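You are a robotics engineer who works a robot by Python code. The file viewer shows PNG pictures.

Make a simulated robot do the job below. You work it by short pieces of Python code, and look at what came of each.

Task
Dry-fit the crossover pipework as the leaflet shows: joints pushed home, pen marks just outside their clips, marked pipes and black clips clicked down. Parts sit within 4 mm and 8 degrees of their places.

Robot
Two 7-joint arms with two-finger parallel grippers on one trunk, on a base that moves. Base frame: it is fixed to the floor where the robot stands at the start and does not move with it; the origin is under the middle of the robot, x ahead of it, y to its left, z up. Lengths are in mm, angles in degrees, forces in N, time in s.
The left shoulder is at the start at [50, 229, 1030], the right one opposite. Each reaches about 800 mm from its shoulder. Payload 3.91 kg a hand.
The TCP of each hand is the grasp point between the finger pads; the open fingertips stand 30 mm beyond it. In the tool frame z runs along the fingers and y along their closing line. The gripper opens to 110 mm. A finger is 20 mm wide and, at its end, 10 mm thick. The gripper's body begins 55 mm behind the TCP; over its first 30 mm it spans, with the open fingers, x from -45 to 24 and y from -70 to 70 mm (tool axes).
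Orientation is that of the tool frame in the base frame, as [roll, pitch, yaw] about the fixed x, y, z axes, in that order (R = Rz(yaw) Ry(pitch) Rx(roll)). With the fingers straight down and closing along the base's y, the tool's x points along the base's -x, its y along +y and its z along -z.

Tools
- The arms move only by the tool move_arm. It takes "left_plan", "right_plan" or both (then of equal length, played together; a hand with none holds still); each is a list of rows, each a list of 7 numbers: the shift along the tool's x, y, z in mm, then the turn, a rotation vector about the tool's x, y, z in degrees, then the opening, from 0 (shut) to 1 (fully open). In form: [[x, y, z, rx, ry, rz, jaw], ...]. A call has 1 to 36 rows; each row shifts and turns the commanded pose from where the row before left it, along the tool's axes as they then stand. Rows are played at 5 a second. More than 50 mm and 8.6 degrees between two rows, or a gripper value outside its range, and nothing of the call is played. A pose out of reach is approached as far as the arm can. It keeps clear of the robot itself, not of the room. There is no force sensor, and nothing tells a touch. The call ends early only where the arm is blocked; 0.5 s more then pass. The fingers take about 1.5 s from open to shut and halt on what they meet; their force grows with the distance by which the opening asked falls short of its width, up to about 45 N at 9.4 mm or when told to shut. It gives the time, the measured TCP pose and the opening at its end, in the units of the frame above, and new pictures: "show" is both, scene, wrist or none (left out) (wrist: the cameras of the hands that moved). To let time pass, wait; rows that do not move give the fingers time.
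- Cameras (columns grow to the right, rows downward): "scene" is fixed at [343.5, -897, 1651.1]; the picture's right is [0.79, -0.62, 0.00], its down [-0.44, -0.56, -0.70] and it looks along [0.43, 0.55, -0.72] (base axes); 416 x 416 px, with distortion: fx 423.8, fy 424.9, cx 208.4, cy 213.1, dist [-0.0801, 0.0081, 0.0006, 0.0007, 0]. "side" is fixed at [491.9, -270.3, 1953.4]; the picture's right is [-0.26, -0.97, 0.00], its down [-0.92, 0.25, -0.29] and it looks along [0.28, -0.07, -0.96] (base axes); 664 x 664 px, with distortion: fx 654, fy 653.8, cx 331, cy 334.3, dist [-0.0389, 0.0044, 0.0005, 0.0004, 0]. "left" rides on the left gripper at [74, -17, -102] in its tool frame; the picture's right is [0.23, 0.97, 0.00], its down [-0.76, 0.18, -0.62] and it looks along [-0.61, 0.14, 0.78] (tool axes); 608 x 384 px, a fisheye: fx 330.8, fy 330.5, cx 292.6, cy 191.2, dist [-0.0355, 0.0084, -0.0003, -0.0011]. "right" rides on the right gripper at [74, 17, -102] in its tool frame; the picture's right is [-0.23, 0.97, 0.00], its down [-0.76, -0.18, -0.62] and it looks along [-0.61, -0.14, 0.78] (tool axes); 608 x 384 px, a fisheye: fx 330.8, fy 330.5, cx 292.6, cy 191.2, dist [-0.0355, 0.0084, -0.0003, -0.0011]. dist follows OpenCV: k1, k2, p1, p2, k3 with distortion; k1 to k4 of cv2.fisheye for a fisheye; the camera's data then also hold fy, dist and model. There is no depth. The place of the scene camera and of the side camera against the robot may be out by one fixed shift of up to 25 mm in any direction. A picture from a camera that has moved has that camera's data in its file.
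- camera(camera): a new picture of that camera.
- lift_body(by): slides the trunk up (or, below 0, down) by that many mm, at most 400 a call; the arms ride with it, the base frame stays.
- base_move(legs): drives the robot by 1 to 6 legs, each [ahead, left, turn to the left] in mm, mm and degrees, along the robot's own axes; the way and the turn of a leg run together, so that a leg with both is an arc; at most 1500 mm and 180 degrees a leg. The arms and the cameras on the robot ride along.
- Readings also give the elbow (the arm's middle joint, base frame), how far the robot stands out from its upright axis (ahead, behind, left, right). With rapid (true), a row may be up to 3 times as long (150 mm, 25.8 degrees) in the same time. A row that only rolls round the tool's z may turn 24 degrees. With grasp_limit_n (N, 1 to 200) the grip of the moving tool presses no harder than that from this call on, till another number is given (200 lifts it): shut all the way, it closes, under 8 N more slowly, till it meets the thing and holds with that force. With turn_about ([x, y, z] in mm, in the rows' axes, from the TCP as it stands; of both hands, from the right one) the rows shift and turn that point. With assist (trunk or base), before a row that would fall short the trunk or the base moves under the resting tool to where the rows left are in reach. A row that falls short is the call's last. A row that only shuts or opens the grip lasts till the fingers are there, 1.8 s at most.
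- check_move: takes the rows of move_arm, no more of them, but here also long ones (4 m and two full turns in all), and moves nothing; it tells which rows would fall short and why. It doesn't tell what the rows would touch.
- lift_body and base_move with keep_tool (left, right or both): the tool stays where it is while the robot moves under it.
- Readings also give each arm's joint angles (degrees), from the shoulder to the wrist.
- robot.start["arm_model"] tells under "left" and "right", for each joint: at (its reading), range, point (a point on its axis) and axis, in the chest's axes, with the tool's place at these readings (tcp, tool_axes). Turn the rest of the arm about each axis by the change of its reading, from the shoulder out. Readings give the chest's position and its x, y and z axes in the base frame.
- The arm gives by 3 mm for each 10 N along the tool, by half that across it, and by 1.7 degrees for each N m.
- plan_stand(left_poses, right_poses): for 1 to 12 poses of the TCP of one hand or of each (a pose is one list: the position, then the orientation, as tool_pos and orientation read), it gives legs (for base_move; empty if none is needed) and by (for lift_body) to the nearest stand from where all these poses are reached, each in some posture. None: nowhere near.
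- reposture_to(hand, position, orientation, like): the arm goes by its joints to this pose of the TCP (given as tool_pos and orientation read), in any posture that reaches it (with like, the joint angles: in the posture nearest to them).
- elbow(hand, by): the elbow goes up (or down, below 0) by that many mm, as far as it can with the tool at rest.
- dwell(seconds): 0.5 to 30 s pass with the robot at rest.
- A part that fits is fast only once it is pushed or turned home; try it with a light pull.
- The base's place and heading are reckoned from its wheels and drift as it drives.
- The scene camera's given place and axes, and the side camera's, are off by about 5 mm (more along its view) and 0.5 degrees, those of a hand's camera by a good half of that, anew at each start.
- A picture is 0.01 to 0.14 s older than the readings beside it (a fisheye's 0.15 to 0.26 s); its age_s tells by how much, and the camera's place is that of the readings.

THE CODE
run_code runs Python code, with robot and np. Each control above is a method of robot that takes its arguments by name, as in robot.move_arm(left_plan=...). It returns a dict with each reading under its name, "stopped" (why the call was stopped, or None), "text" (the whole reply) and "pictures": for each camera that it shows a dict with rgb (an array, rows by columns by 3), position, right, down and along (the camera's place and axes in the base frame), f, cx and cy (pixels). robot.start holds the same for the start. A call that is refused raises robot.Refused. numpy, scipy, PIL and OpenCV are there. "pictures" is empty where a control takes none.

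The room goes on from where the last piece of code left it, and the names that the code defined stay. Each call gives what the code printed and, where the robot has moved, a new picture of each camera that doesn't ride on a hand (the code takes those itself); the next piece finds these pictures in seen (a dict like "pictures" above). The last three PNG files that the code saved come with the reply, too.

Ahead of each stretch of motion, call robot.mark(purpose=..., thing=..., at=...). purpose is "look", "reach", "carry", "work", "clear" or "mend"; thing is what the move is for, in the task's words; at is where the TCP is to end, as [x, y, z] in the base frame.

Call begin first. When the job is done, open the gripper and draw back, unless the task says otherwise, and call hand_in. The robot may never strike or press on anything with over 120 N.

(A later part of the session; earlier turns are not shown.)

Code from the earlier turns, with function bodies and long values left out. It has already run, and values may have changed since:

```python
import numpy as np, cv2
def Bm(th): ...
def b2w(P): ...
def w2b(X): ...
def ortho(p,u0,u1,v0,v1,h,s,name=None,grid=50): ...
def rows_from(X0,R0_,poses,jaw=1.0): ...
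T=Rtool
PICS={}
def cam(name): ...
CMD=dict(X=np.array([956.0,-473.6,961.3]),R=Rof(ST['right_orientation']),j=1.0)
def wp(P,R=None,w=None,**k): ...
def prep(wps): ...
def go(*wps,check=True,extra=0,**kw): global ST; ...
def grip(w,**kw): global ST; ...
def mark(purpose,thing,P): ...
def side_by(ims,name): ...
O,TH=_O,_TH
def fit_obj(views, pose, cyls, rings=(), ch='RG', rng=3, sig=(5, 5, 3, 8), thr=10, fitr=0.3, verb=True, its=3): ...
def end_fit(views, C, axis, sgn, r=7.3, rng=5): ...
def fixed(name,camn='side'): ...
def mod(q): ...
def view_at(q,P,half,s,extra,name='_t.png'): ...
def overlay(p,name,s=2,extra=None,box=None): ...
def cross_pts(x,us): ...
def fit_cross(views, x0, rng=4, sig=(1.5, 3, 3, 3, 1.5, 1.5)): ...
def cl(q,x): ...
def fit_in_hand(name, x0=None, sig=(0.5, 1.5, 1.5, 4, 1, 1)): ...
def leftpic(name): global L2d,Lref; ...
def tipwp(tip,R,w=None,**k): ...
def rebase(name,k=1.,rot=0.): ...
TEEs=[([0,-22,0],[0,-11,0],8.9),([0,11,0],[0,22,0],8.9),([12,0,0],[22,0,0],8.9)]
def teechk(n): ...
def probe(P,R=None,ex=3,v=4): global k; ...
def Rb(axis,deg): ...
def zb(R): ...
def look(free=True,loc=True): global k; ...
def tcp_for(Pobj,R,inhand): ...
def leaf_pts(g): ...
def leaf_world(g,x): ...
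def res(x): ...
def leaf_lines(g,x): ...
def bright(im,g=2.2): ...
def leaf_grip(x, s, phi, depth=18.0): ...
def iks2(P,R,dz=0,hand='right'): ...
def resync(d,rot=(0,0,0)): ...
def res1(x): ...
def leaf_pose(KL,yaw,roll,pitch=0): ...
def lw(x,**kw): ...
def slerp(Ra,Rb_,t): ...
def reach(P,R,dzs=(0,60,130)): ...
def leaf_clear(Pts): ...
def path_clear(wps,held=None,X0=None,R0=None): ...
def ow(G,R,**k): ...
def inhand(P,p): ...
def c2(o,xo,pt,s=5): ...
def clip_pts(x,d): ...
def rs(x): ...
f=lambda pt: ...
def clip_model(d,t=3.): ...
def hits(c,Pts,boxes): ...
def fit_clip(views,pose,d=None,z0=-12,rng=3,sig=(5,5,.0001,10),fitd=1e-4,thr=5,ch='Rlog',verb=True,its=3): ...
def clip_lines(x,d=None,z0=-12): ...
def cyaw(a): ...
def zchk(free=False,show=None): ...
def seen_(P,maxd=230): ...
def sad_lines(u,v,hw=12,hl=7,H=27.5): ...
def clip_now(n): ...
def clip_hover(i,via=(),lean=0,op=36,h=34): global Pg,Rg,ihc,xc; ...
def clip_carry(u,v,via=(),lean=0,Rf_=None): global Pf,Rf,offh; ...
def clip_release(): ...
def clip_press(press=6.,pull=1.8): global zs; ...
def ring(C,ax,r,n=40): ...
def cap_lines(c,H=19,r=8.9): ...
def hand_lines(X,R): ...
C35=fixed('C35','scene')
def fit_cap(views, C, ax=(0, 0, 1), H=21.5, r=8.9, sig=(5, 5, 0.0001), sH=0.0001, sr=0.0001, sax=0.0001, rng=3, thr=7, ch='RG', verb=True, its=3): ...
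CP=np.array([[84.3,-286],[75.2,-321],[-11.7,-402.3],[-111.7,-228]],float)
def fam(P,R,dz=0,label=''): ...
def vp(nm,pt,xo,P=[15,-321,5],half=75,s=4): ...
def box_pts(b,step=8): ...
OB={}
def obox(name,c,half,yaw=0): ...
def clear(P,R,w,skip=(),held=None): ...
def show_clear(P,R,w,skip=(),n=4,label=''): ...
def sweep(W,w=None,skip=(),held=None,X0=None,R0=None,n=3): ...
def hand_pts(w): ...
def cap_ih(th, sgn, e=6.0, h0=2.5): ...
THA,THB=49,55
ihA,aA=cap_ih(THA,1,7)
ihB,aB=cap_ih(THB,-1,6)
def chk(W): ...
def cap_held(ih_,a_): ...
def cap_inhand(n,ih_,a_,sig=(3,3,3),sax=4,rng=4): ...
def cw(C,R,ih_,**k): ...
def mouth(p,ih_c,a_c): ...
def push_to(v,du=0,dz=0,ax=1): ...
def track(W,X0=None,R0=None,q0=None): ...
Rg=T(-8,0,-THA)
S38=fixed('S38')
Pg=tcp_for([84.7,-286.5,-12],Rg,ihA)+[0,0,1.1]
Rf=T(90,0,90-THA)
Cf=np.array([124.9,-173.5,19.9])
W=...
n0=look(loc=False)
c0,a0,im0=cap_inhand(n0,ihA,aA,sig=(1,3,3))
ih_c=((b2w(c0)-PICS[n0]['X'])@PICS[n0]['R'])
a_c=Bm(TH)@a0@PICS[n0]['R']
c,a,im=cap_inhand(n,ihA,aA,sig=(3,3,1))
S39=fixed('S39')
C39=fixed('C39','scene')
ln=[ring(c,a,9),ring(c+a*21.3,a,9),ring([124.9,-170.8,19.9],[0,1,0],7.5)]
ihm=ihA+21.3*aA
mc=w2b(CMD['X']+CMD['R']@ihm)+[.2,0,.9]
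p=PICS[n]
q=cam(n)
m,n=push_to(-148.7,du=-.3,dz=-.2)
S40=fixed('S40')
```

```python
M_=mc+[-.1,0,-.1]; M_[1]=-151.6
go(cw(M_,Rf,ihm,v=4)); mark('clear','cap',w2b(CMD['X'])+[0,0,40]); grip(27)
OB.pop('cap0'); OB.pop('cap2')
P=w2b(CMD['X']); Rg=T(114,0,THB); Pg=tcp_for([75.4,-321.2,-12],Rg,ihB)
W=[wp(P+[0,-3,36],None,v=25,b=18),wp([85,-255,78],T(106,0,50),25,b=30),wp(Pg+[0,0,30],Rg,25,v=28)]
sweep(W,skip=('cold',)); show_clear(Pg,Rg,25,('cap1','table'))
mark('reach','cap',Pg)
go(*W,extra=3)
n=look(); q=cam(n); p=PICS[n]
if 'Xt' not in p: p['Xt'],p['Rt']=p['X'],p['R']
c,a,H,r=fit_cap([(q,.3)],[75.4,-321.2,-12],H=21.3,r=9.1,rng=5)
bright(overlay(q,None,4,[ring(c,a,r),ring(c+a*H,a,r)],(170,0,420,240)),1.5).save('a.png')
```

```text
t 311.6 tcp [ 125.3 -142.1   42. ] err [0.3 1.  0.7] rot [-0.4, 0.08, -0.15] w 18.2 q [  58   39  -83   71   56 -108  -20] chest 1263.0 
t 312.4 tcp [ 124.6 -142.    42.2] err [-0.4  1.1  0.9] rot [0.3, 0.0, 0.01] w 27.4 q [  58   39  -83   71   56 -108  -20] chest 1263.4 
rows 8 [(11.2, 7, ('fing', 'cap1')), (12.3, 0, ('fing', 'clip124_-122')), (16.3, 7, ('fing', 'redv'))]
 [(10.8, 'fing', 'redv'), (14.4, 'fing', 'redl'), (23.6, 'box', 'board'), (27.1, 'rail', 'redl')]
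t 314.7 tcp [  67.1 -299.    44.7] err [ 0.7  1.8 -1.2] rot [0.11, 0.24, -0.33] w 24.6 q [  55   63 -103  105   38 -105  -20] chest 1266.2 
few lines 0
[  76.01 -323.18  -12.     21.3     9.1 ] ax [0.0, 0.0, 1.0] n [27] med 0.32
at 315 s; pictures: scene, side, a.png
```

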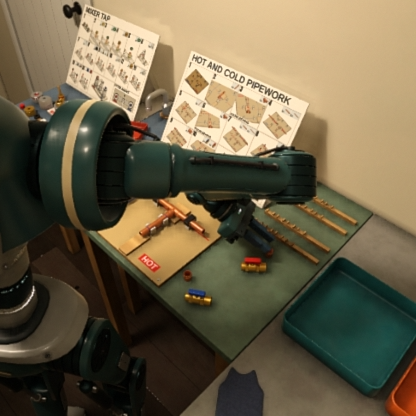

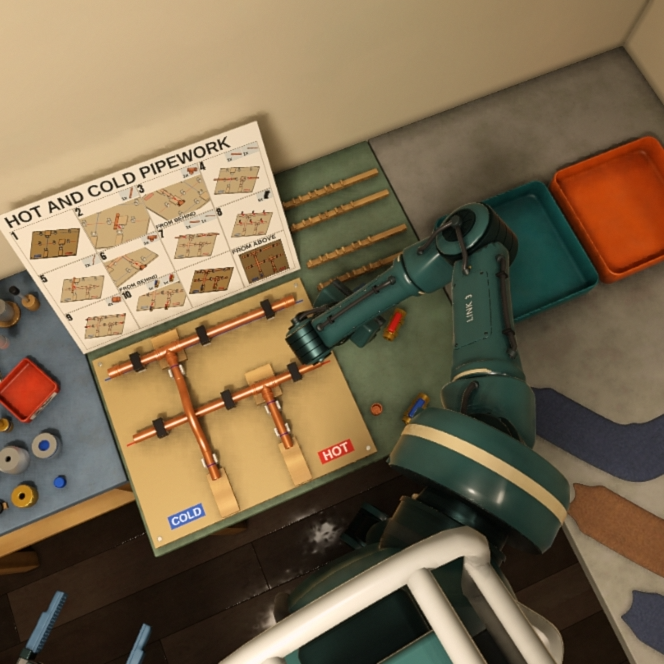

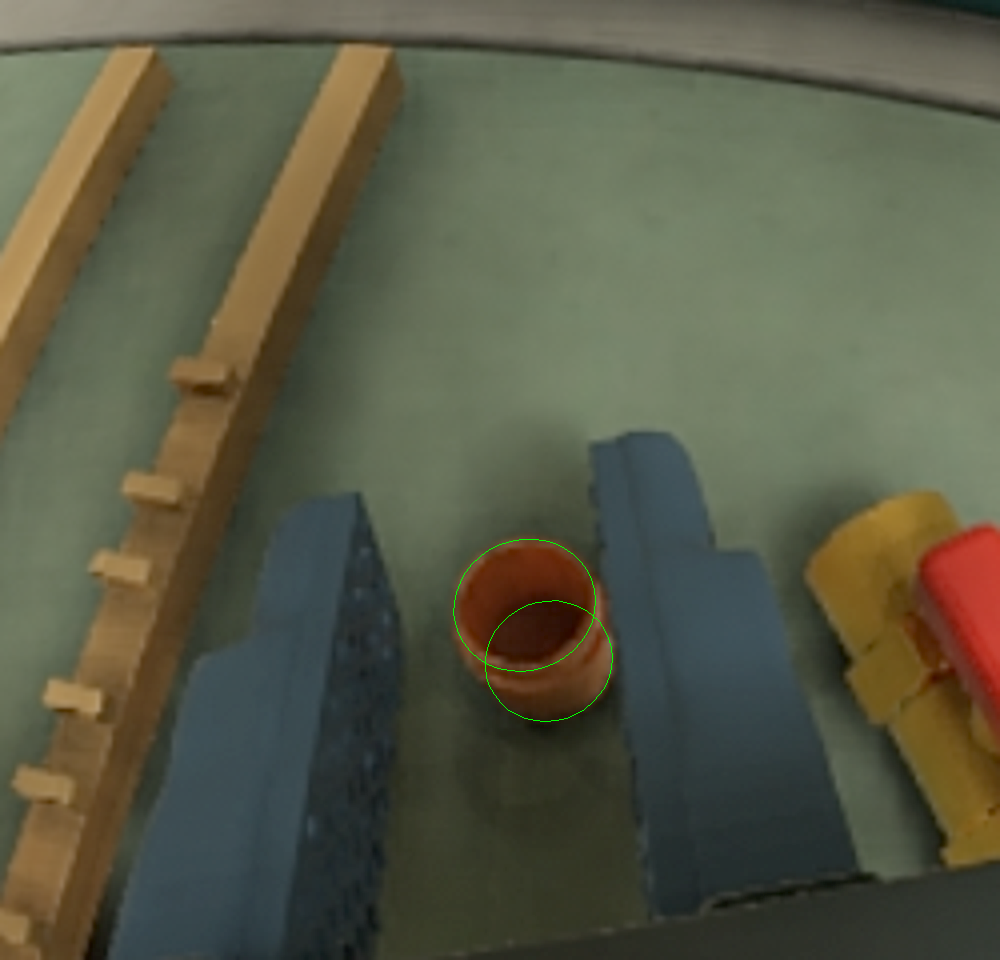

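```python
off=(p['X']-CMD['X'])@Bm(TH); print(off)
Pg=tcp_for(c,Rg,ihB)-off*[1,1,0]+[0,0,.8]
Rf=T(90,0,THB-90-.5); Cf=np.array([0.2,173.3,20.2])
W=[wp(Pg+[0,0,48],Rg,v=25,b=20),wp([45,-190,115],T(105,0,22),b=60),wp([5,40,128],T(92,0,-22),b=50),cw(Cf+[0,23,58],Rf,ihB,b=22),cw(Cf+[0,23,0],Rf,ihB,v=22)]
sweep(W,w=18,skip=('cap1','table'),held=cap_held(ihB,aB),X0=Pg,R0=Rg,n=6)
go(wp(Pg,Rg,24,v=12),extra=1); grip(0)
n0=look(loc=False); c0,a0,im0=cap_inhand(n0,ihB,aB); ih_c=((b2w(c0)-PICS[n0]['X'])@PICS[n0]['R']); a_c=Bm(TH)@a0@PICS[n0]['R']; print('in hand',ih_c.round(2),a_c.round(3).tolist())
mark('carry','cap',tcp_for(Cf,Rf,ihB))
go(*W,extra=3)
n=look(); p=PICS[n]; q=cam(n); m,am=mouth(p,ih_c,a_c); print('mouth',m.round(2),am.round(3).tolist())
qq=dict(q); qq.pop('mask')
a_,b_=fit_pipe2([(qq,.3)],[0,143,19.9],[0,158,19.9],r=7.4,fixr=.001,ax=1,ch='RG',zsig=1e-4,rng=4,ts=np.linspace(0,1,10))
ln=[ring(m,am,9.1),ring(m,am,7.8),ring([0,169.7,19.9],[0,1,0],7.45)]
side_by([im0,bright(overlay(q,None,11,ln,(250,85,330,175)),1.7)],'a.png')
```

```text
[ 0.2  0.6 -0.4]
rows 19 [(0.8, 18, ('fing', 'hot')), (4.2, 18, ('held', 'hot')), (10.6, 18, ('held', 'board')), (14.4, 0, ('fing', 'redv')), (16.6, 0, ('fing', 'redl')), (24.9, 0, ('held', 'redv'))]
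t 315.8 tcp [  66.6 -301.7   16.6] err [-0.2  1.7 -0.1] rot [0.09, 0.29, -0.22] w 24.6 q [  52   60 -104  100   37 -102  -18] chest 1266.2 
t 316.4 tcp [  66.5 -301.6   16.7] err [-0.2  1.8  0. ] rot [0.09, 0.29, -0.32] w 19.1 q [  52   60 -104  100   37 -102  -18] chest 1266.2 
[  76.1  -323.75  -11.35   21.3     9.1 ] ax [0.001, -0.003, 1.0] n [17] med 0.19
in hand [-9.7 -0.2 34.8] [0.819, 0.004, -0.574]
t 320.9 tcp [  1.  169.   43.7] err [0.8 0.8 1.5] rot [0.1, 0.0, 0.11] w 19.1 q [ 51  30 -78  86  56 -44   1] chest 1264.1 
true tcp [  1.1 168.2  41.8] - cmd [ 0.9 -0.  -0.4] rot [0.58, -0.03, 0.15] n 68 med 0.08
mouth [  1.2 175.2  19. ] [-0.001, -1.0, -0.019]
[  0.17 143.    19.9 ] [  0.6 158.   19.9] r 7.4 n [5] med 0.07
at 321 s; pictures: scene, side, a.png
```

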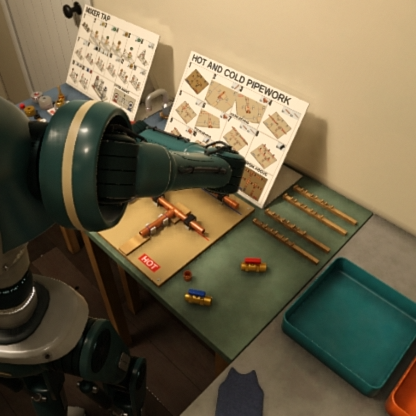

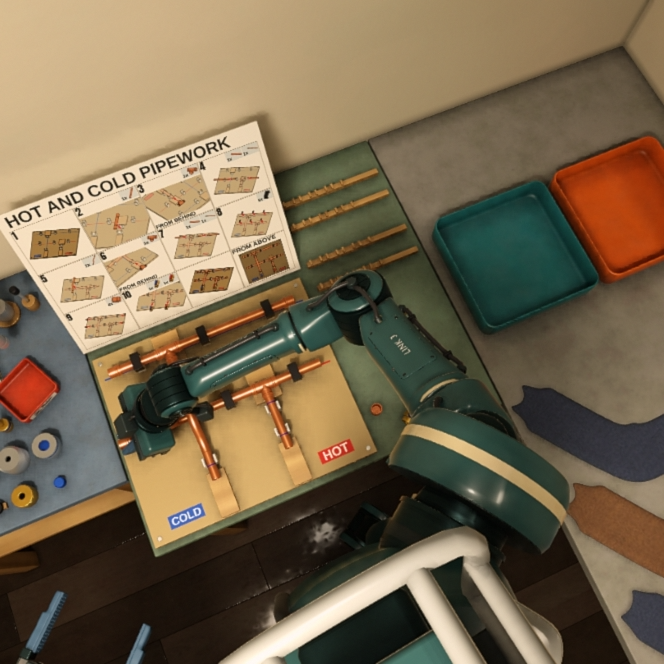

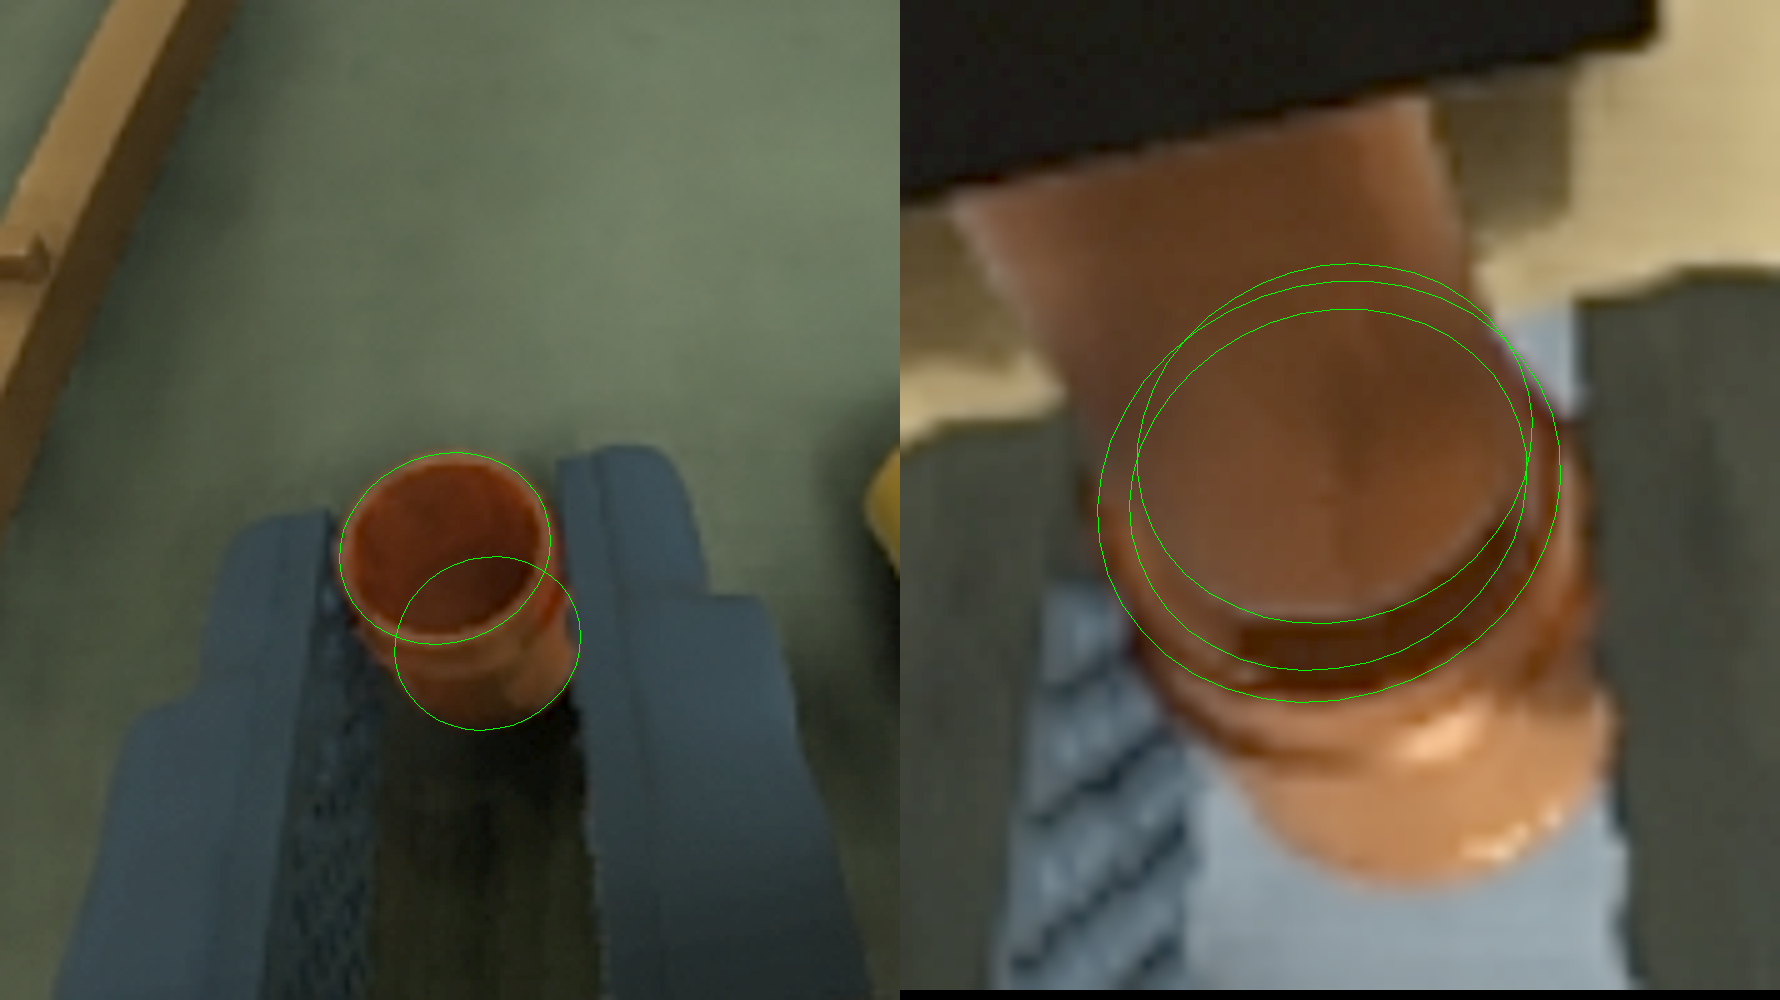

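```python
ihm=ih_c+21.3*a_c
mc=w2b(CMD['X']+CMD['R']@ihm)+[-.5,0,.8]; Rf=T(90,0,-34.9); print(mc)
mark('work','cap, pushed home',tcp_for(mc+[0,-24,0],Rf,ihm))
go(cw(mc+[0,-2,0],Rf,ihm,v=3,b=1),cw(mc+[0,-11,0],Rf,ihm,v=3),extra=2)
n=look(free=False); p=PICS[n]; m,am=mouth(p,ih_c,a_c); print('mouth',m.round(2),'lag',m[1]-(mc[1]-11))
if m[1]-(mc[1]-11)<1.6: m,n=push_to(147.8)
S41=fixed('S41'); print('hot right end',-169.3+end_fit([S40,S41],[0,-169.3,19.9],[0,1,0],-1,rng=4))
bright(overlay(cam(n),None,6,[],(220,45,360,195)),1.7).save('a.png')
```

```text
[ -0.2 175.   20.1]
t 322.2 tcp [  0.  159.3  43.4] err [0.3 1.8 0.3] rot [-0.1, 0.0, -0.09] w 19.1 q [ 51  32 -78  88  56 -44   2] chest 1264.1 
true tcp [  1.6 158.7  42.6] - cmd [ 1.9  1.3 -0.5] rot [0.2, 0.13, 0.34] n 71 med 0.09
mouth [  1.6 165.3  19.6] lag 1.3560959740196097
t 323.7 tcp [ -1.  145.4  44.5] err [-0.7  4.2  1.4] rot [0.6, 0.0, 0.11] w 19.1 q [ 50  34 -78  91  56 -44   2] chest 1265.3 
true tcp [  0.2 145.3  42.9] - cmd [ 0.5  4.  -0.2] rot [0.65, 0.02, 0.33] n 73 med 0.09
   mouth [  0.3 152.1  20. ] lag 4.29
hot right end [-170.2 -170.6]
at 324 s; pictures: scene, side, a.png
```

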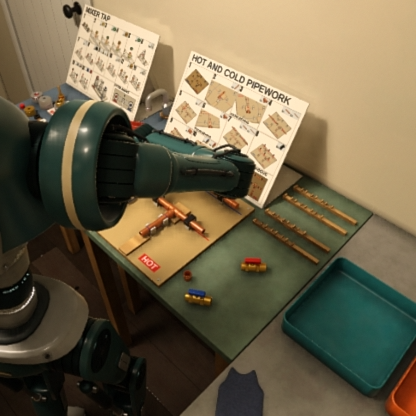

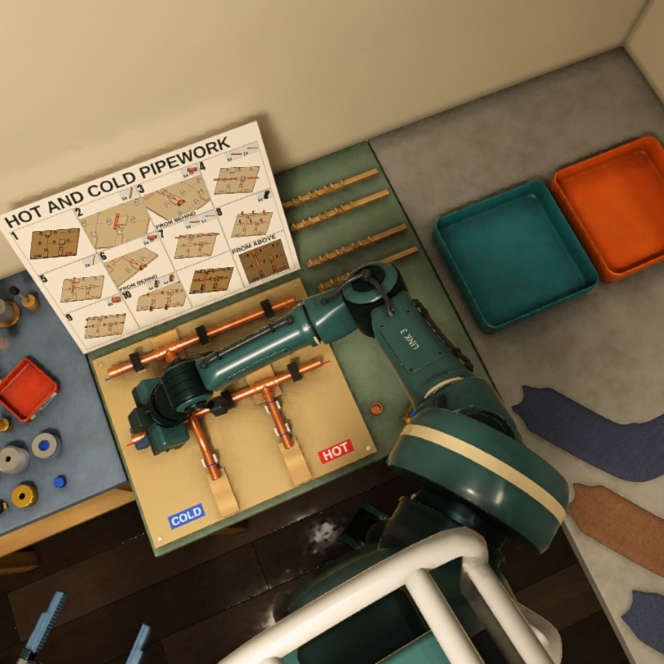

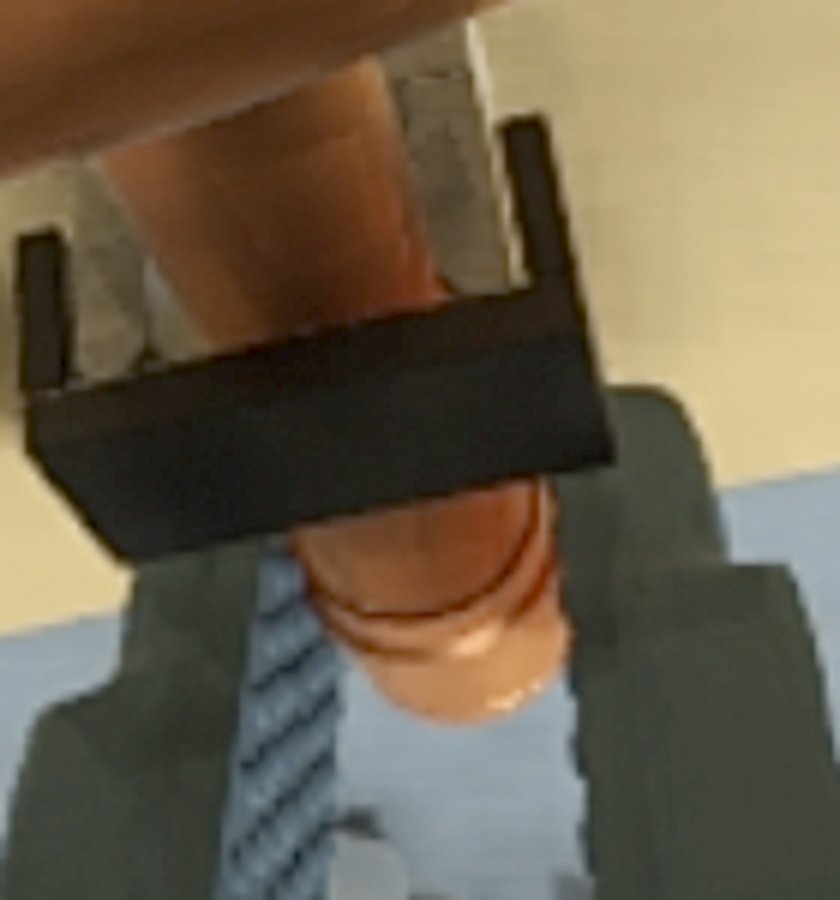

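```python
M_=mc.copy(); M_[1]=151.2
go(cw(M_,Rf,ihm,v=4)); mark('clear','cap',w2b(CMD['X'])+[0,0,40]); grip(27)
OB.pop('cap1')
def obj_box_lines(nm):
    c,h,Ro=OB[nm]; return [np.array([[a*h[0],b*h[1],z*h[2]] for a,b in ((-1,-1),(1,-1),(1,1),(-1,1),(-1,-1))])@Ro.T+c for z in (-1,1)]
ln=obj_box_lines('bluev')+obj_box_lines('bluel')+cap_lines(CP[3],21.3,9)
side_by([view_at(S38,[-130,-270,0],42,10,ln),view_at(C35,[-130,-270,0],32,13,ln)],'a.png')
for yaw in (-25,-15,-8,0,45,55,65,75,105,115,125): R=T(yaw,0,-THA); P=tcp_for([*CP[3],-12],R,ihA); show_clear(P,R,23,('cap3','table'),n=3,label='A %d'%yaw); fam(P+[0,0,26],R)
```

```text
t 324.5 tcp [ -0.1 146.1  42. ] err [ 0.2  1.5 -1.1] rot [0.1, 0.08, 0.07] w 19.1 q [ 50  34 -78  90  56 -44   2] chest 1263.4 
t 325.0 tcp [  0.  146.1  41.9] err [ 0.3  1.4 -1.2] rot [0.1, 0.08, 0.07] w 26.8 q [ 50  34 -78  90  56 -44   2] chest 1263.4 
A -25 [(1.9, 'fing', 'board'), (11.8, 'fing', 'bluev'), (22.1, 'fing', 'bluel')]
 [-130. -219.   44.] [(16, [-27, 39, -46, 133, -42, -108, 111]), (16, [-27, 39, -46, 133, 138, 108, -69])]
A -15 [(3.1, 'fing', 'board'), (8.1, 'fing', 'bluev'), (19.0, 'fing', 'bluel')]
 [-132. -223.   44.] [(23, [-17, 51, -64, 135, -37, -109, 119]), (23, [-17, 51, -64, 135, 143, 109, -61])]
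A -8 [(4.6, 'fing', 'board'), (5.1, 'fing', 'bluev'), (15.9, 'fing', 'bluel')]
 [-132. -225.   44.] [(25, [-5, 57, -79, 135, -36, -108, 125]), (25, [-5, 57, -79, 135, 144, 108, -55])]
A 0 [(2.5, 'fing', 'bluev'), (6.5, 'fing', 'board'), (11.6, 'fing', 'bluel')]
 [-132. -228.   44.] [(21, [0, 62, -88, 136, -38, -103, 125]), (21, [0, 62, -88, 136, 142, 103, -55])]
A 45 [(2.7, 'fing', 'bluel'), (8.5, 'rail', 'bluel'), (8.8, 'fing', 'board')]
 [-126. -243.   44.] [(6, [24, 85, -120, 132, -66, -62, 124]), (6, [24, 85, -120, 132, 114, 62, -56])]
A 55 [(5.5, 'fing', 'bluel'), (6.2, 'rail', 'bluel'), (8.5, 'fing', 'bluev')]
 [-124. -245.   44.] [(5, [-62, -2, 31, 130, 75, -46, -71]), (5, [-62, -2, 31, 130, -105, 46, 109])]
A 65 [(1.0, 'fing', 'bluel'), (6.2, 'rail', 'bluel'), (6.9, 'fing', 'bluev')]
 [-120. -247.   44.] [(10, [13, 93, -103, 127, -85, -41, 132]), (10, [13, 93, -103, 127, 95, 41, -48])]
A 75 [(0.6, 'fing', 'bluel'), (4.4, 'fing', 'bluev'), (6.2, 'rail', 'bluel')]
 [-117. -248.   44.] [(15, [42, 96, -127, 124, -102, -30, 142]), (15, [42, 96, -127, 124, 78, 30, -38])]
A 105 [(6.6, 'fing', 'bluev'), (7.1, 'fing', 'bluel'), (8.2, 'rail', 'bluel')]
 [-106. -248.   44.] [(18, [-60, 108, -25, 115, -133, -34, 167]), (25, [45, 96, -115, 115, -1, 26, 27])]
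A 115 [(10.8, 'fing', 'bluev'), (12.5, 'fing', 'board'), (14.0, 'rail', 'bluel')]
 [-103. -247.   44.] [(21, [74, 97, -138, 112, 154, -33, -134]), (27, [39, 95, -105, 112, -17, 32, 39])]
A 125 [(10.3, 'fing', 'board'), (15.5, 'fing', 'bluev'), (21.1, 'rail', 'bluel')]
 [-100. -245.   44.] [(24, [24, 92, -86, 110, 151, -39, -135]), (27, [24, 92, -86, 110, -29, 39, 45])]
at 325 s; pictures: scene, side, a.png
```

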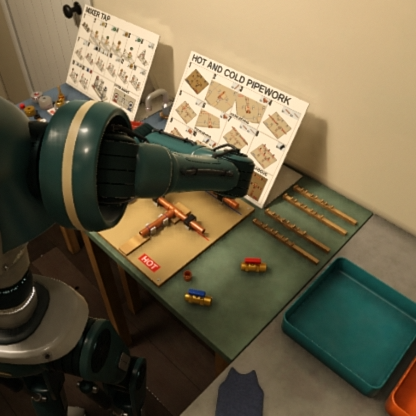

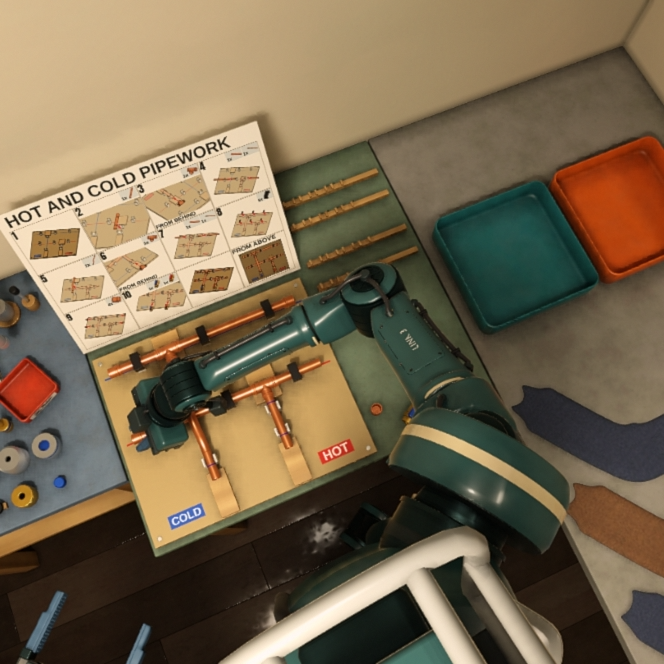

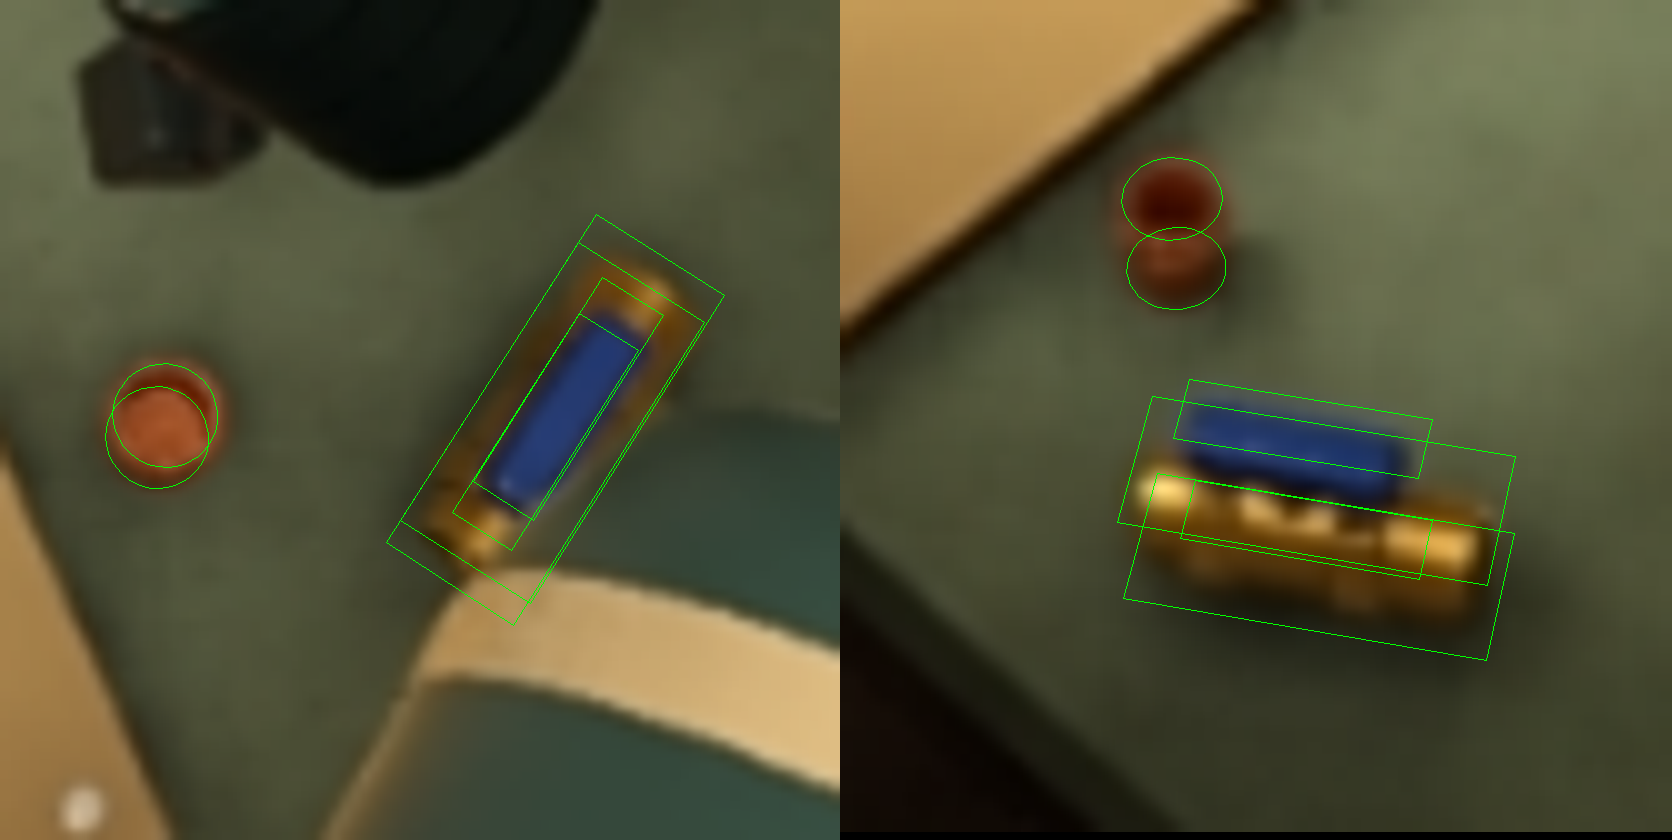

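```python
for yaw in (128,134,140): R=T(yaw,0,-THA); P=tcp_for([*CP[3],-12],R,ihA); show_clear(P,R,24,('cap3','table'),n=4,label='A %d'%yaw); fam(P+[0,0,26],R)
P=w2b(CMD['X']); Rg=T(134,0,-THA); Pg=tcp_for([*CP[3],-12],Rg,ihA)
W=[wp(P+[0,0,70],None,v=28,b=25),wp([-15,0,125],T(115,0,-22),25,b=60),wp([-85,-215,88],T(140,0,-36),24,b=30),wp(Pg+[0,0,29],Rg,24,v=28)]
sweep(W,skip=('hot',),n=5); chk(W)
Rf=T(90,0,90-THA); Cf=np.array([0.3,-174,19.9])
W2=[wp(Pg+[0,0,40],Rg,v=25,b=18),wp([-50,-222,88],T(132,0,-8),b=30),cw(Cf+[0,-24,46],Rf,ihA,b=20),cw(Cf+[0,-24,0],Rf,ihA,v=20)]
sweep(W2,w=18,skip=('cap3','table'),held=cap_held(ihA,aA),X0=Pg,R0=Rg,n=5)
ps=prep([dict(a) for a in W+[wp(Pg,Rg)]+W2+[cw(Cf+[0,4,0],Rf,ihA)]]); print(len(ps)); ps=ps[1::2]+[ps[-1]]; print(robot.check_move(right_plan=rows_from(CMD['X'],CMD['R'],ps))['text'][:800])
```

```text
A 128 [(9.5, 'fing', 'board'), (16.1, 'fing', 'bluev'), (22.3, 'fing', 'bluel'), (23.5, 'rail', 'bluel')]
 [ -99. -244.   44.] [(26, [-19, 92, -43, 109, 151, -40, -135]), (28, [-19, 92, -43, 109, -29, 40, 45])]
A 134 [(8.6, 'fing', 'board'), (13.6, 'cam', 'redv'), (18.3, 'fing', 'bluev'), (21.8, 'cam', 'redl')]
 [ -97. -243.   44.] [(25, [-50, 71, 7, 108, 118, -61, -115]), (25, [-50, 71, 7, 108, -62, 61, 65])]
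A 140 [(-2.5, 'cam', 'redv'), (3.8, 'cam', 'redl'), (7.8, 'fing', 'board'), (20.6, 'fing', 'bluev')]
 [ -96. -241.   44.] [(25, [22, 88, -77, 106, 136, -51, -128]), (25, [22, 88, -77, 106, -44, 51, 52])]
rows 15 [(10.6, 14, ('fing', 'cap3')), (14.4, 0, ('fing', 'clip0_122')), (21.6, 13, ('cam', 'redl')), (21.8, 0, ('fing', 'board')), (23.9, 14, ('fing', 'bluev'))]
every row is in reach
rows 17 [(0.7, 16, ('fing', 'hot')), (6.0, 15, ('held', 'hot')), (10.5, 16, ('held', 'board')), (14.9, 0, ('cam', 'redv')), (15.4, 0, ('fing', 'board'))]
33
every row is in reach
at 325 s; pictures: scene, side
```

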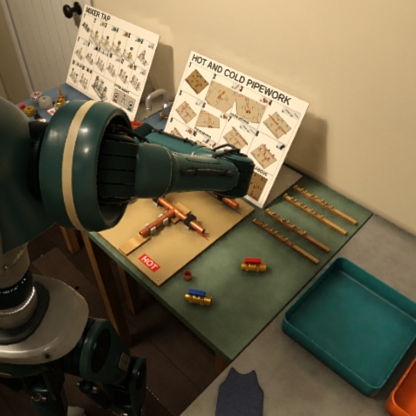

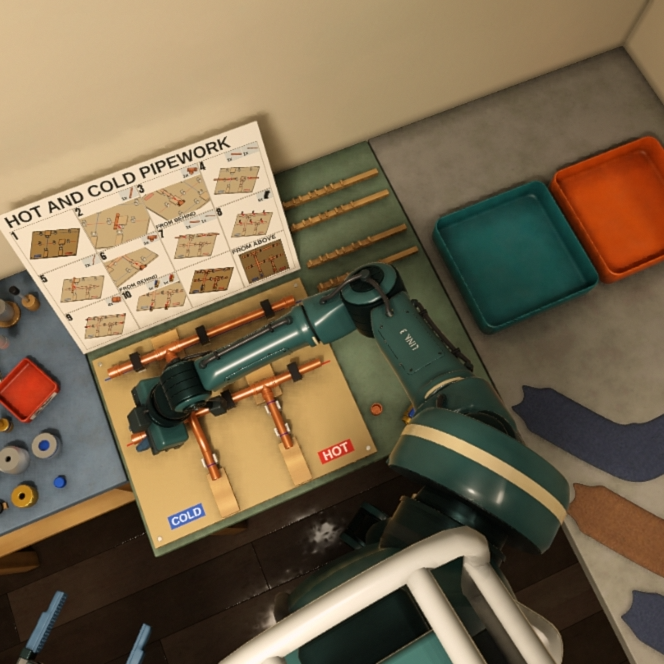

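```python
Rg=T(130,0,-THA); Pg=tcp_for([*CP[3],-12],Rg,ihA)
W=[wp(P+[0,0,70],None,v=28,b=25),wp([-15,0,125],T(115,0,-22),25,b=60),wp([-85,-215,88],T(135,0,-36),24,b=30),wp(Pg+[0,0,29],Rg,24,v=28)]
mark('reach','cap',Pg)
go(*W,extra=3)
n=look(); q=cam(n); p=PICS[n]
if 'Xt' not in p: p['Xt'],p['Rt']=p['X'],p['R']
c,a,H,r=fit_cap([(q,.3)],[*CP[3],-12],H=21.3,r=9.1,rng=6,sig=(1,1,2),its=4)
S42=fixed('S42'); fit_cap([(S42,.3),(C35,.5)],[*CP[3],-12],H=21.3,r=9.0,rng=2)
side_by([bright(overlay(q,None,4,[ring(c,a,r),ring(c+a*H,a,r)],(170,0,420,200)),1.5),ortho(S42,-40,160,100,200,20,4),ortho(S42,-40,160,-200,-100,20,4)],'a.png')
```

```text
t 328.7 tcp [ -99.6 -243.5   47.5] err [-1.2  0.3  0.8] rot [-0.2, -0.08, -0.11] w 25.0 q [  33   91  -93  109  145  -42 -131] chest 1265.2 
true tcp [ -98.2 -243.9   45.4] - cmd [ 0.2 -0.1 -1.4] rot [-0.19, -0.16, -0.2] n 63 med 0.19
[-111.85 -227.78  -11.96   21.3     9.1 ] ax [0.0, -0.0, 1.0] n [36] med 0.91
[-111.32 -228.61  -12.     21.3     9.  ] ax [-0.0, 0.0, 1.0] n [36, 36] med 0.79
at 329 s; pictures: scene, side, a.png
```

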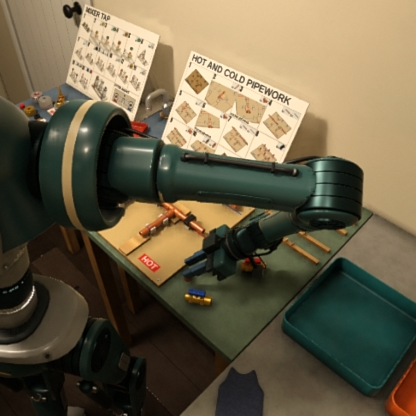

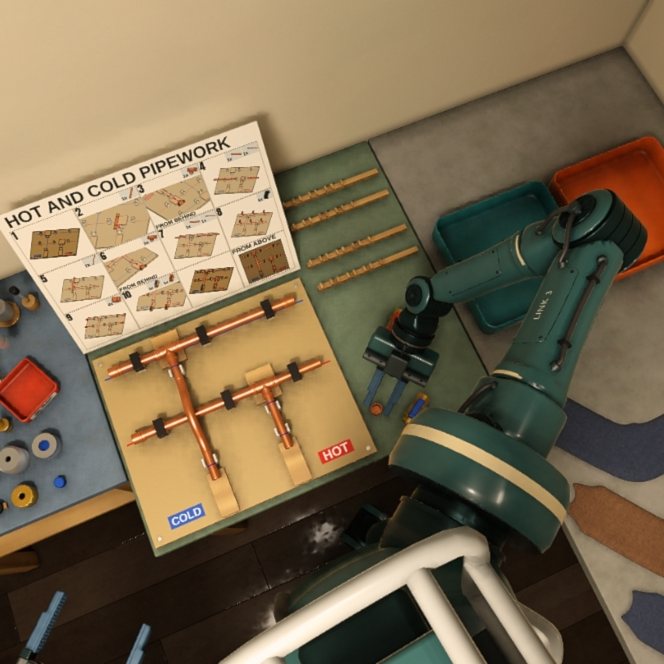

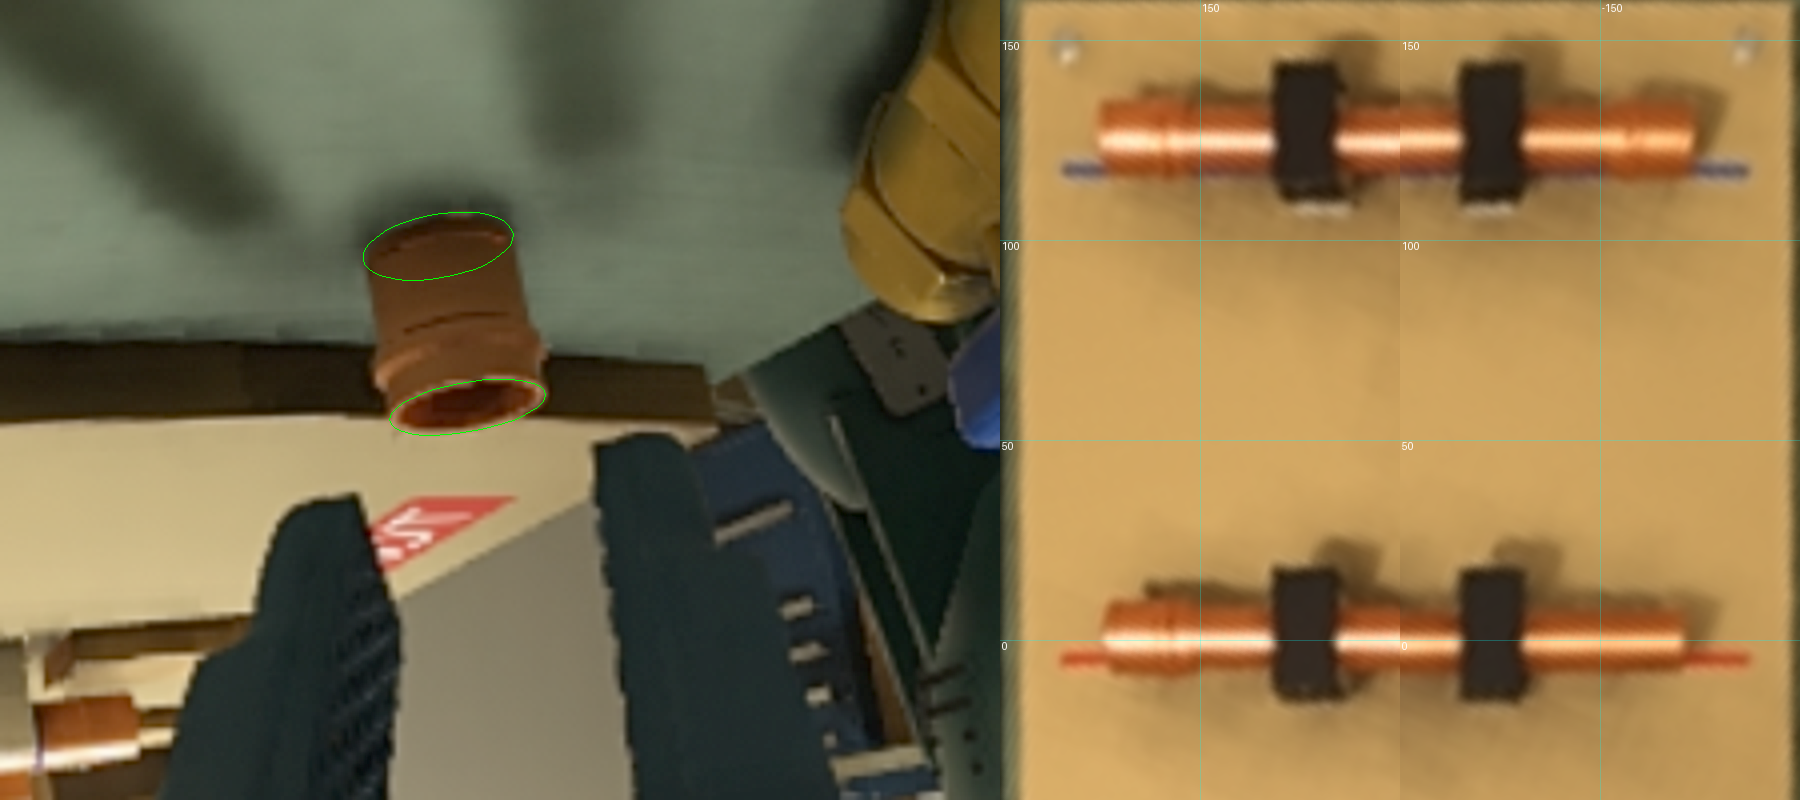

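```python
Pg=tcp_for([-111.7,-228,-12],Rg,ihA)+[0,0,.9]
Rf=T(90,0,90-THA); Cf=np.array([0.3,-174.3,20.4])
W2=[wp(Pg+[0,0,40],Rg,v=25,b=18),wp([-50,-222,88],T(130,0,-8),b=30),cw(Cf+[0,-24,46],Rf,ihA,b=20),cw(Cf+[0,-24,0],Rf,ihA,v=20)]
go(wp(Pg,Rg,23.5,v=12),extra=1); grip(0)
n0=look(); c0,a0,im0=cap_inhand(n0,ihA,aA,sig=(1,1,3)); p0=PICS[n0]; ih_c=((b2w(c0)-p0.get('Xt',p0['X']))@p0.get('Rt',p0['R'])); print('in hand',ih_c.round(2),'plan',ihA.round(2))
mark('carry','cap',tcp_for(Cf,Rf,ihA))
go(*W2,extra=3)
n=look(); p=PICS[n]; q=cam(n); m,am=mouth(p,ih_c,aA); print('mouth',m.round(2),am.round(3).tolist())
c,a,im=cap_inhand(n,ihA,aA,sig=(3,3,1)); L43=leftpic('L43')
ln=[ring(m,am,9.1),ring([0.2,-170.3,19.9],[0,1,0],7.45)]
side_by([im0,bright(overlay(q,None,5,ln,(200,20,380,220)),1.5)],'a.png')
```

```text
t 329.7 tcp [ -99.1 -243.2   18.3] err [-0.7  0.7 -0.3] rot [0.26, 0.31, -0.01] w 23.6 q [  32   86  -94  104  148  -41 -136] chest 1265.2 
t 330.3 tcp [ -98.9 -243.3   18.5] err [-0.5  0.5 -0.1] rot [0.26, 0.31, -0.01] w 17.9 q [  32   86  -94  104  148  -41 -136] chest 1265.2 
true tcp [ -98.4 -244.1   17.6] - cmd [ 0.  -0.3 -1. ] rot [0.22, 0.36, -0.09] n 45 med 0.3
[-110.63 -228.18  -10.61   21.3     9.1 ] ax [-0.017, -0.162, 0.987] n [10] med 0.87
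in hand [ 8.4 -0.9 33.6] plan [ 8.9  0.  35.1]
t 334.4 tcp [  -0.5 -167.    39.9] err [-0.8  1.6 -1.1] rot [-0.0, -0.08, -0.12] w 17.9 q [  58   48  -96  100   65 -107    6] chest 1263.2 
true tcp [   0.6 -166.3   39.5] - cmd [ 0.3  2.3 -1.6] rot [-0.07, -0.05, -0.07] n 95 med 0.12
mouth [   1.6 -173.4   19.6] [0.001, 1.0, -0.001]
[   0.29 -195.63   18.68   21.3     9.1 ] ax [0.018, 1.0, -0.001] n [17] med 0.2
reg [-0.16, 0.07, 0.2, 0.01, 0.01, 0.01] 139 0.292
at 334 s; pictures: scene, side, a.png
```

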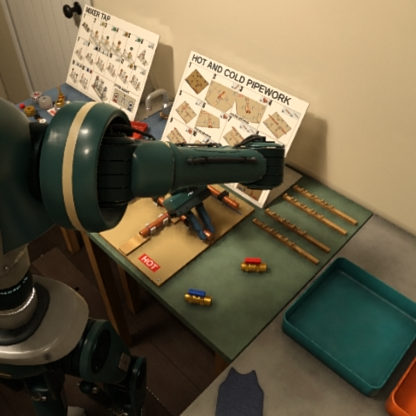

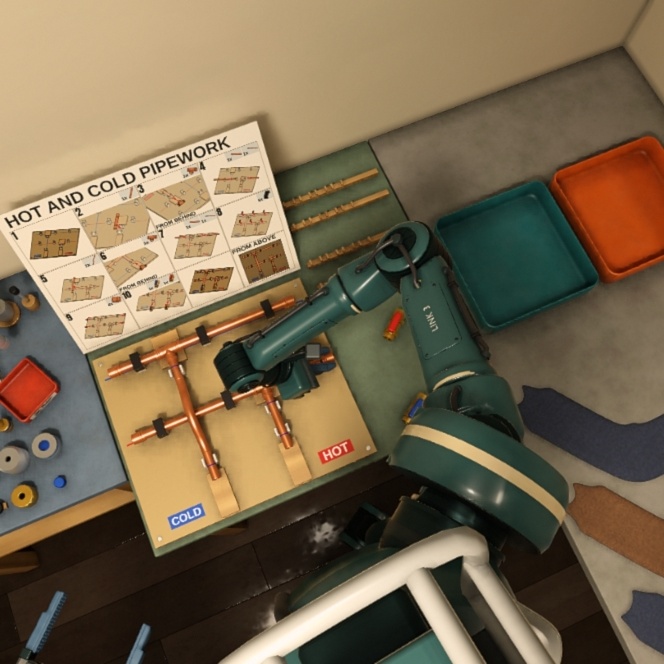

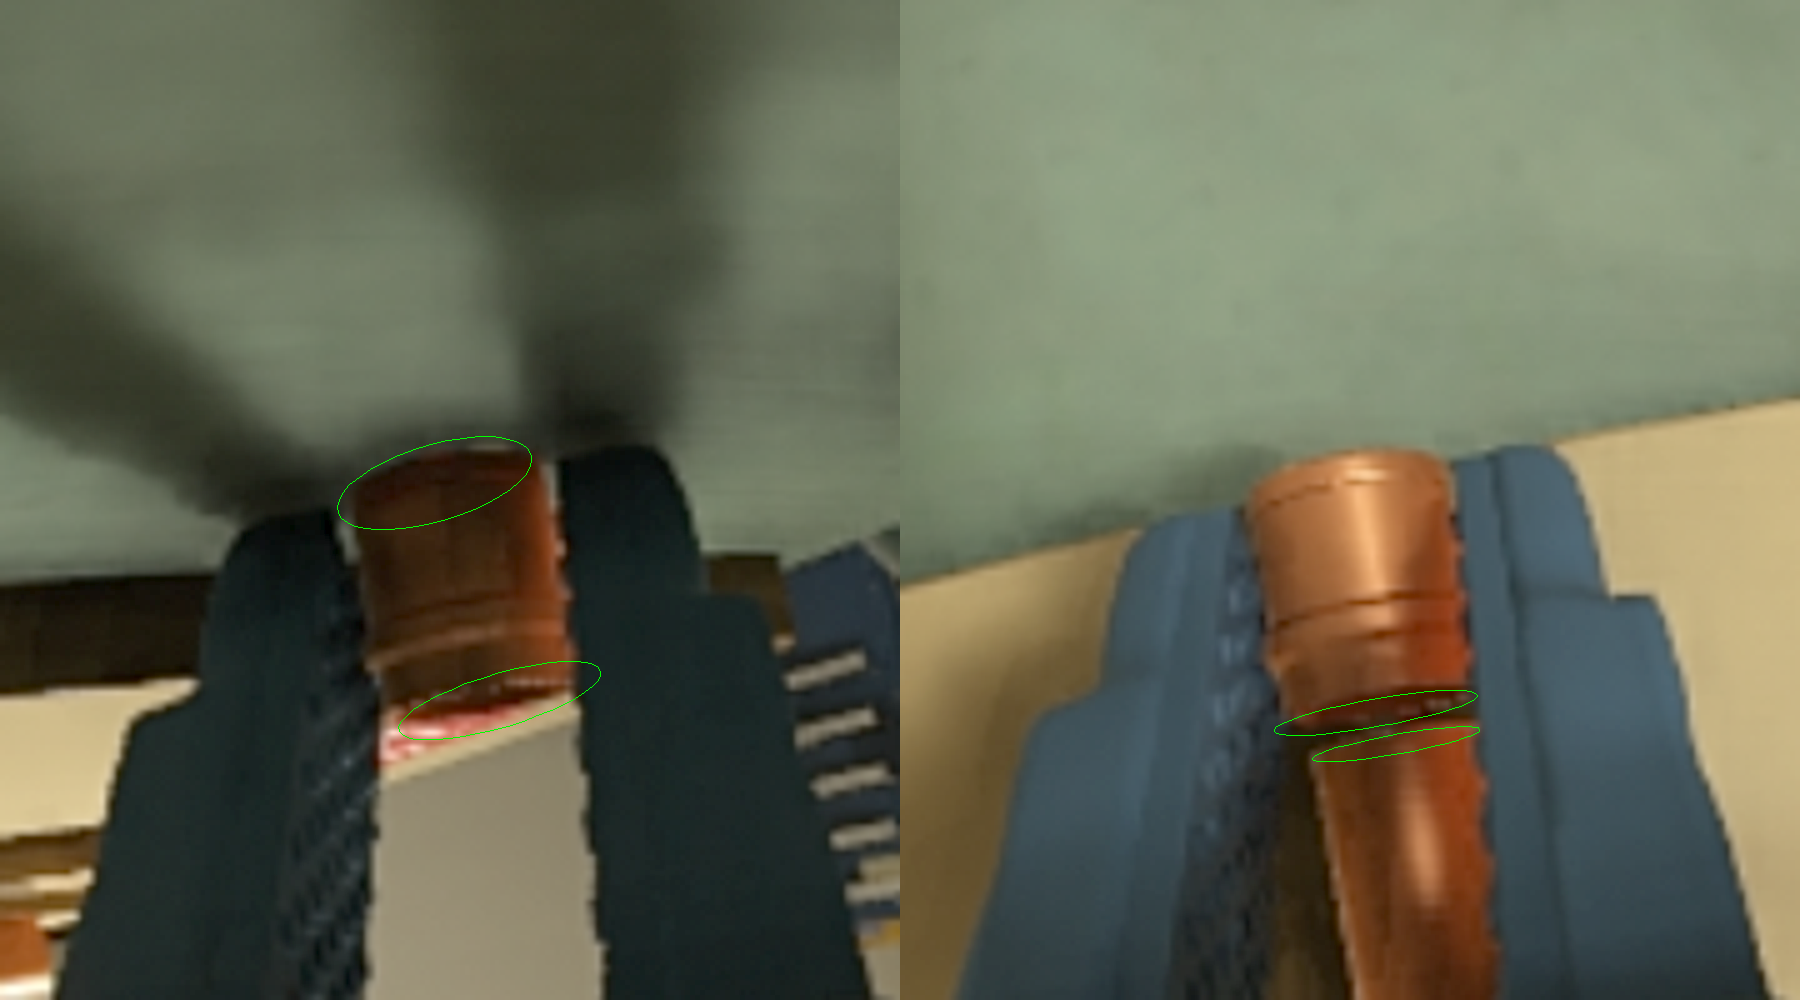

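```python
ihm=ihA+21.3*aA
mc=w2b(CMD['X']+CMD['R']@ihm)+[-.2,0,1.2]; print(mc)
mark('work','cap, pushed home',tcp_for(mc+[0,24,0],Rf,ihm))
go(cw(mc+[0,.6,0],Rf,ihm,v=2,b=.4),cw(mc+[0,9.5,0],Rf,ihm,v=3),extra=2)
n=look(free=False); p=PICS[n]; m=w2b(p['Xt']+p['Rt']@ihm); print('mouth',m.round(2),'lag',m[1]-(mc[1]+9.5))
if m[1]-(mc[1]+9.5)>-.6:
    m,n=push_to(-149.3,dz=-.2)
S44=fixed('S44'); print('hot left cap end',173+end_fit([S42,S44],[0,173,19.9],[0,1,0],1,r=8.9,rng=4))
bright(overlay(cam(n),None,6,[],(220,60,360,220)),1.5).save('a.png')
```

```text
[   0.1 -177.    21.6]
t 335.7 tcp [   0.2 -157.8   41.2] err [ 0.1  1.3 -1. ] rot [-0.0, -0.0, -0.19] w 17.9 q [  61   46  -99   99   67 -106    6] chest 1264.6 
true tcp [   0.4 -156.9   40.9] - cmd [ 0.3  2.2 -1.4] rot [-0.15, 0.04, -0.08] n 110 med 0.1
mouth [   0.4 -165.4   20.3] lag 2.1392531629411167
t 337.4 tcp [   2.  -144.    40.7] err [ 1.9 -3.2 -1.3] rot [-0.5, -0.07, -0.22] w 17.9 q [  64   42 -103   97   71 -105    8] chest 1263.0 
true tcp [   1.1 -142.7   40.4] - cmd [ 1.  -1.8 -1.7] rot [-0.68, 0.02, -0.17] n 117 med 0.12
   mouth [   1.  -151.3   19.8] lag -2.03
hot left cap end [172.2 173.6]
at 337 s; pictures: scene, side, a.png
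```

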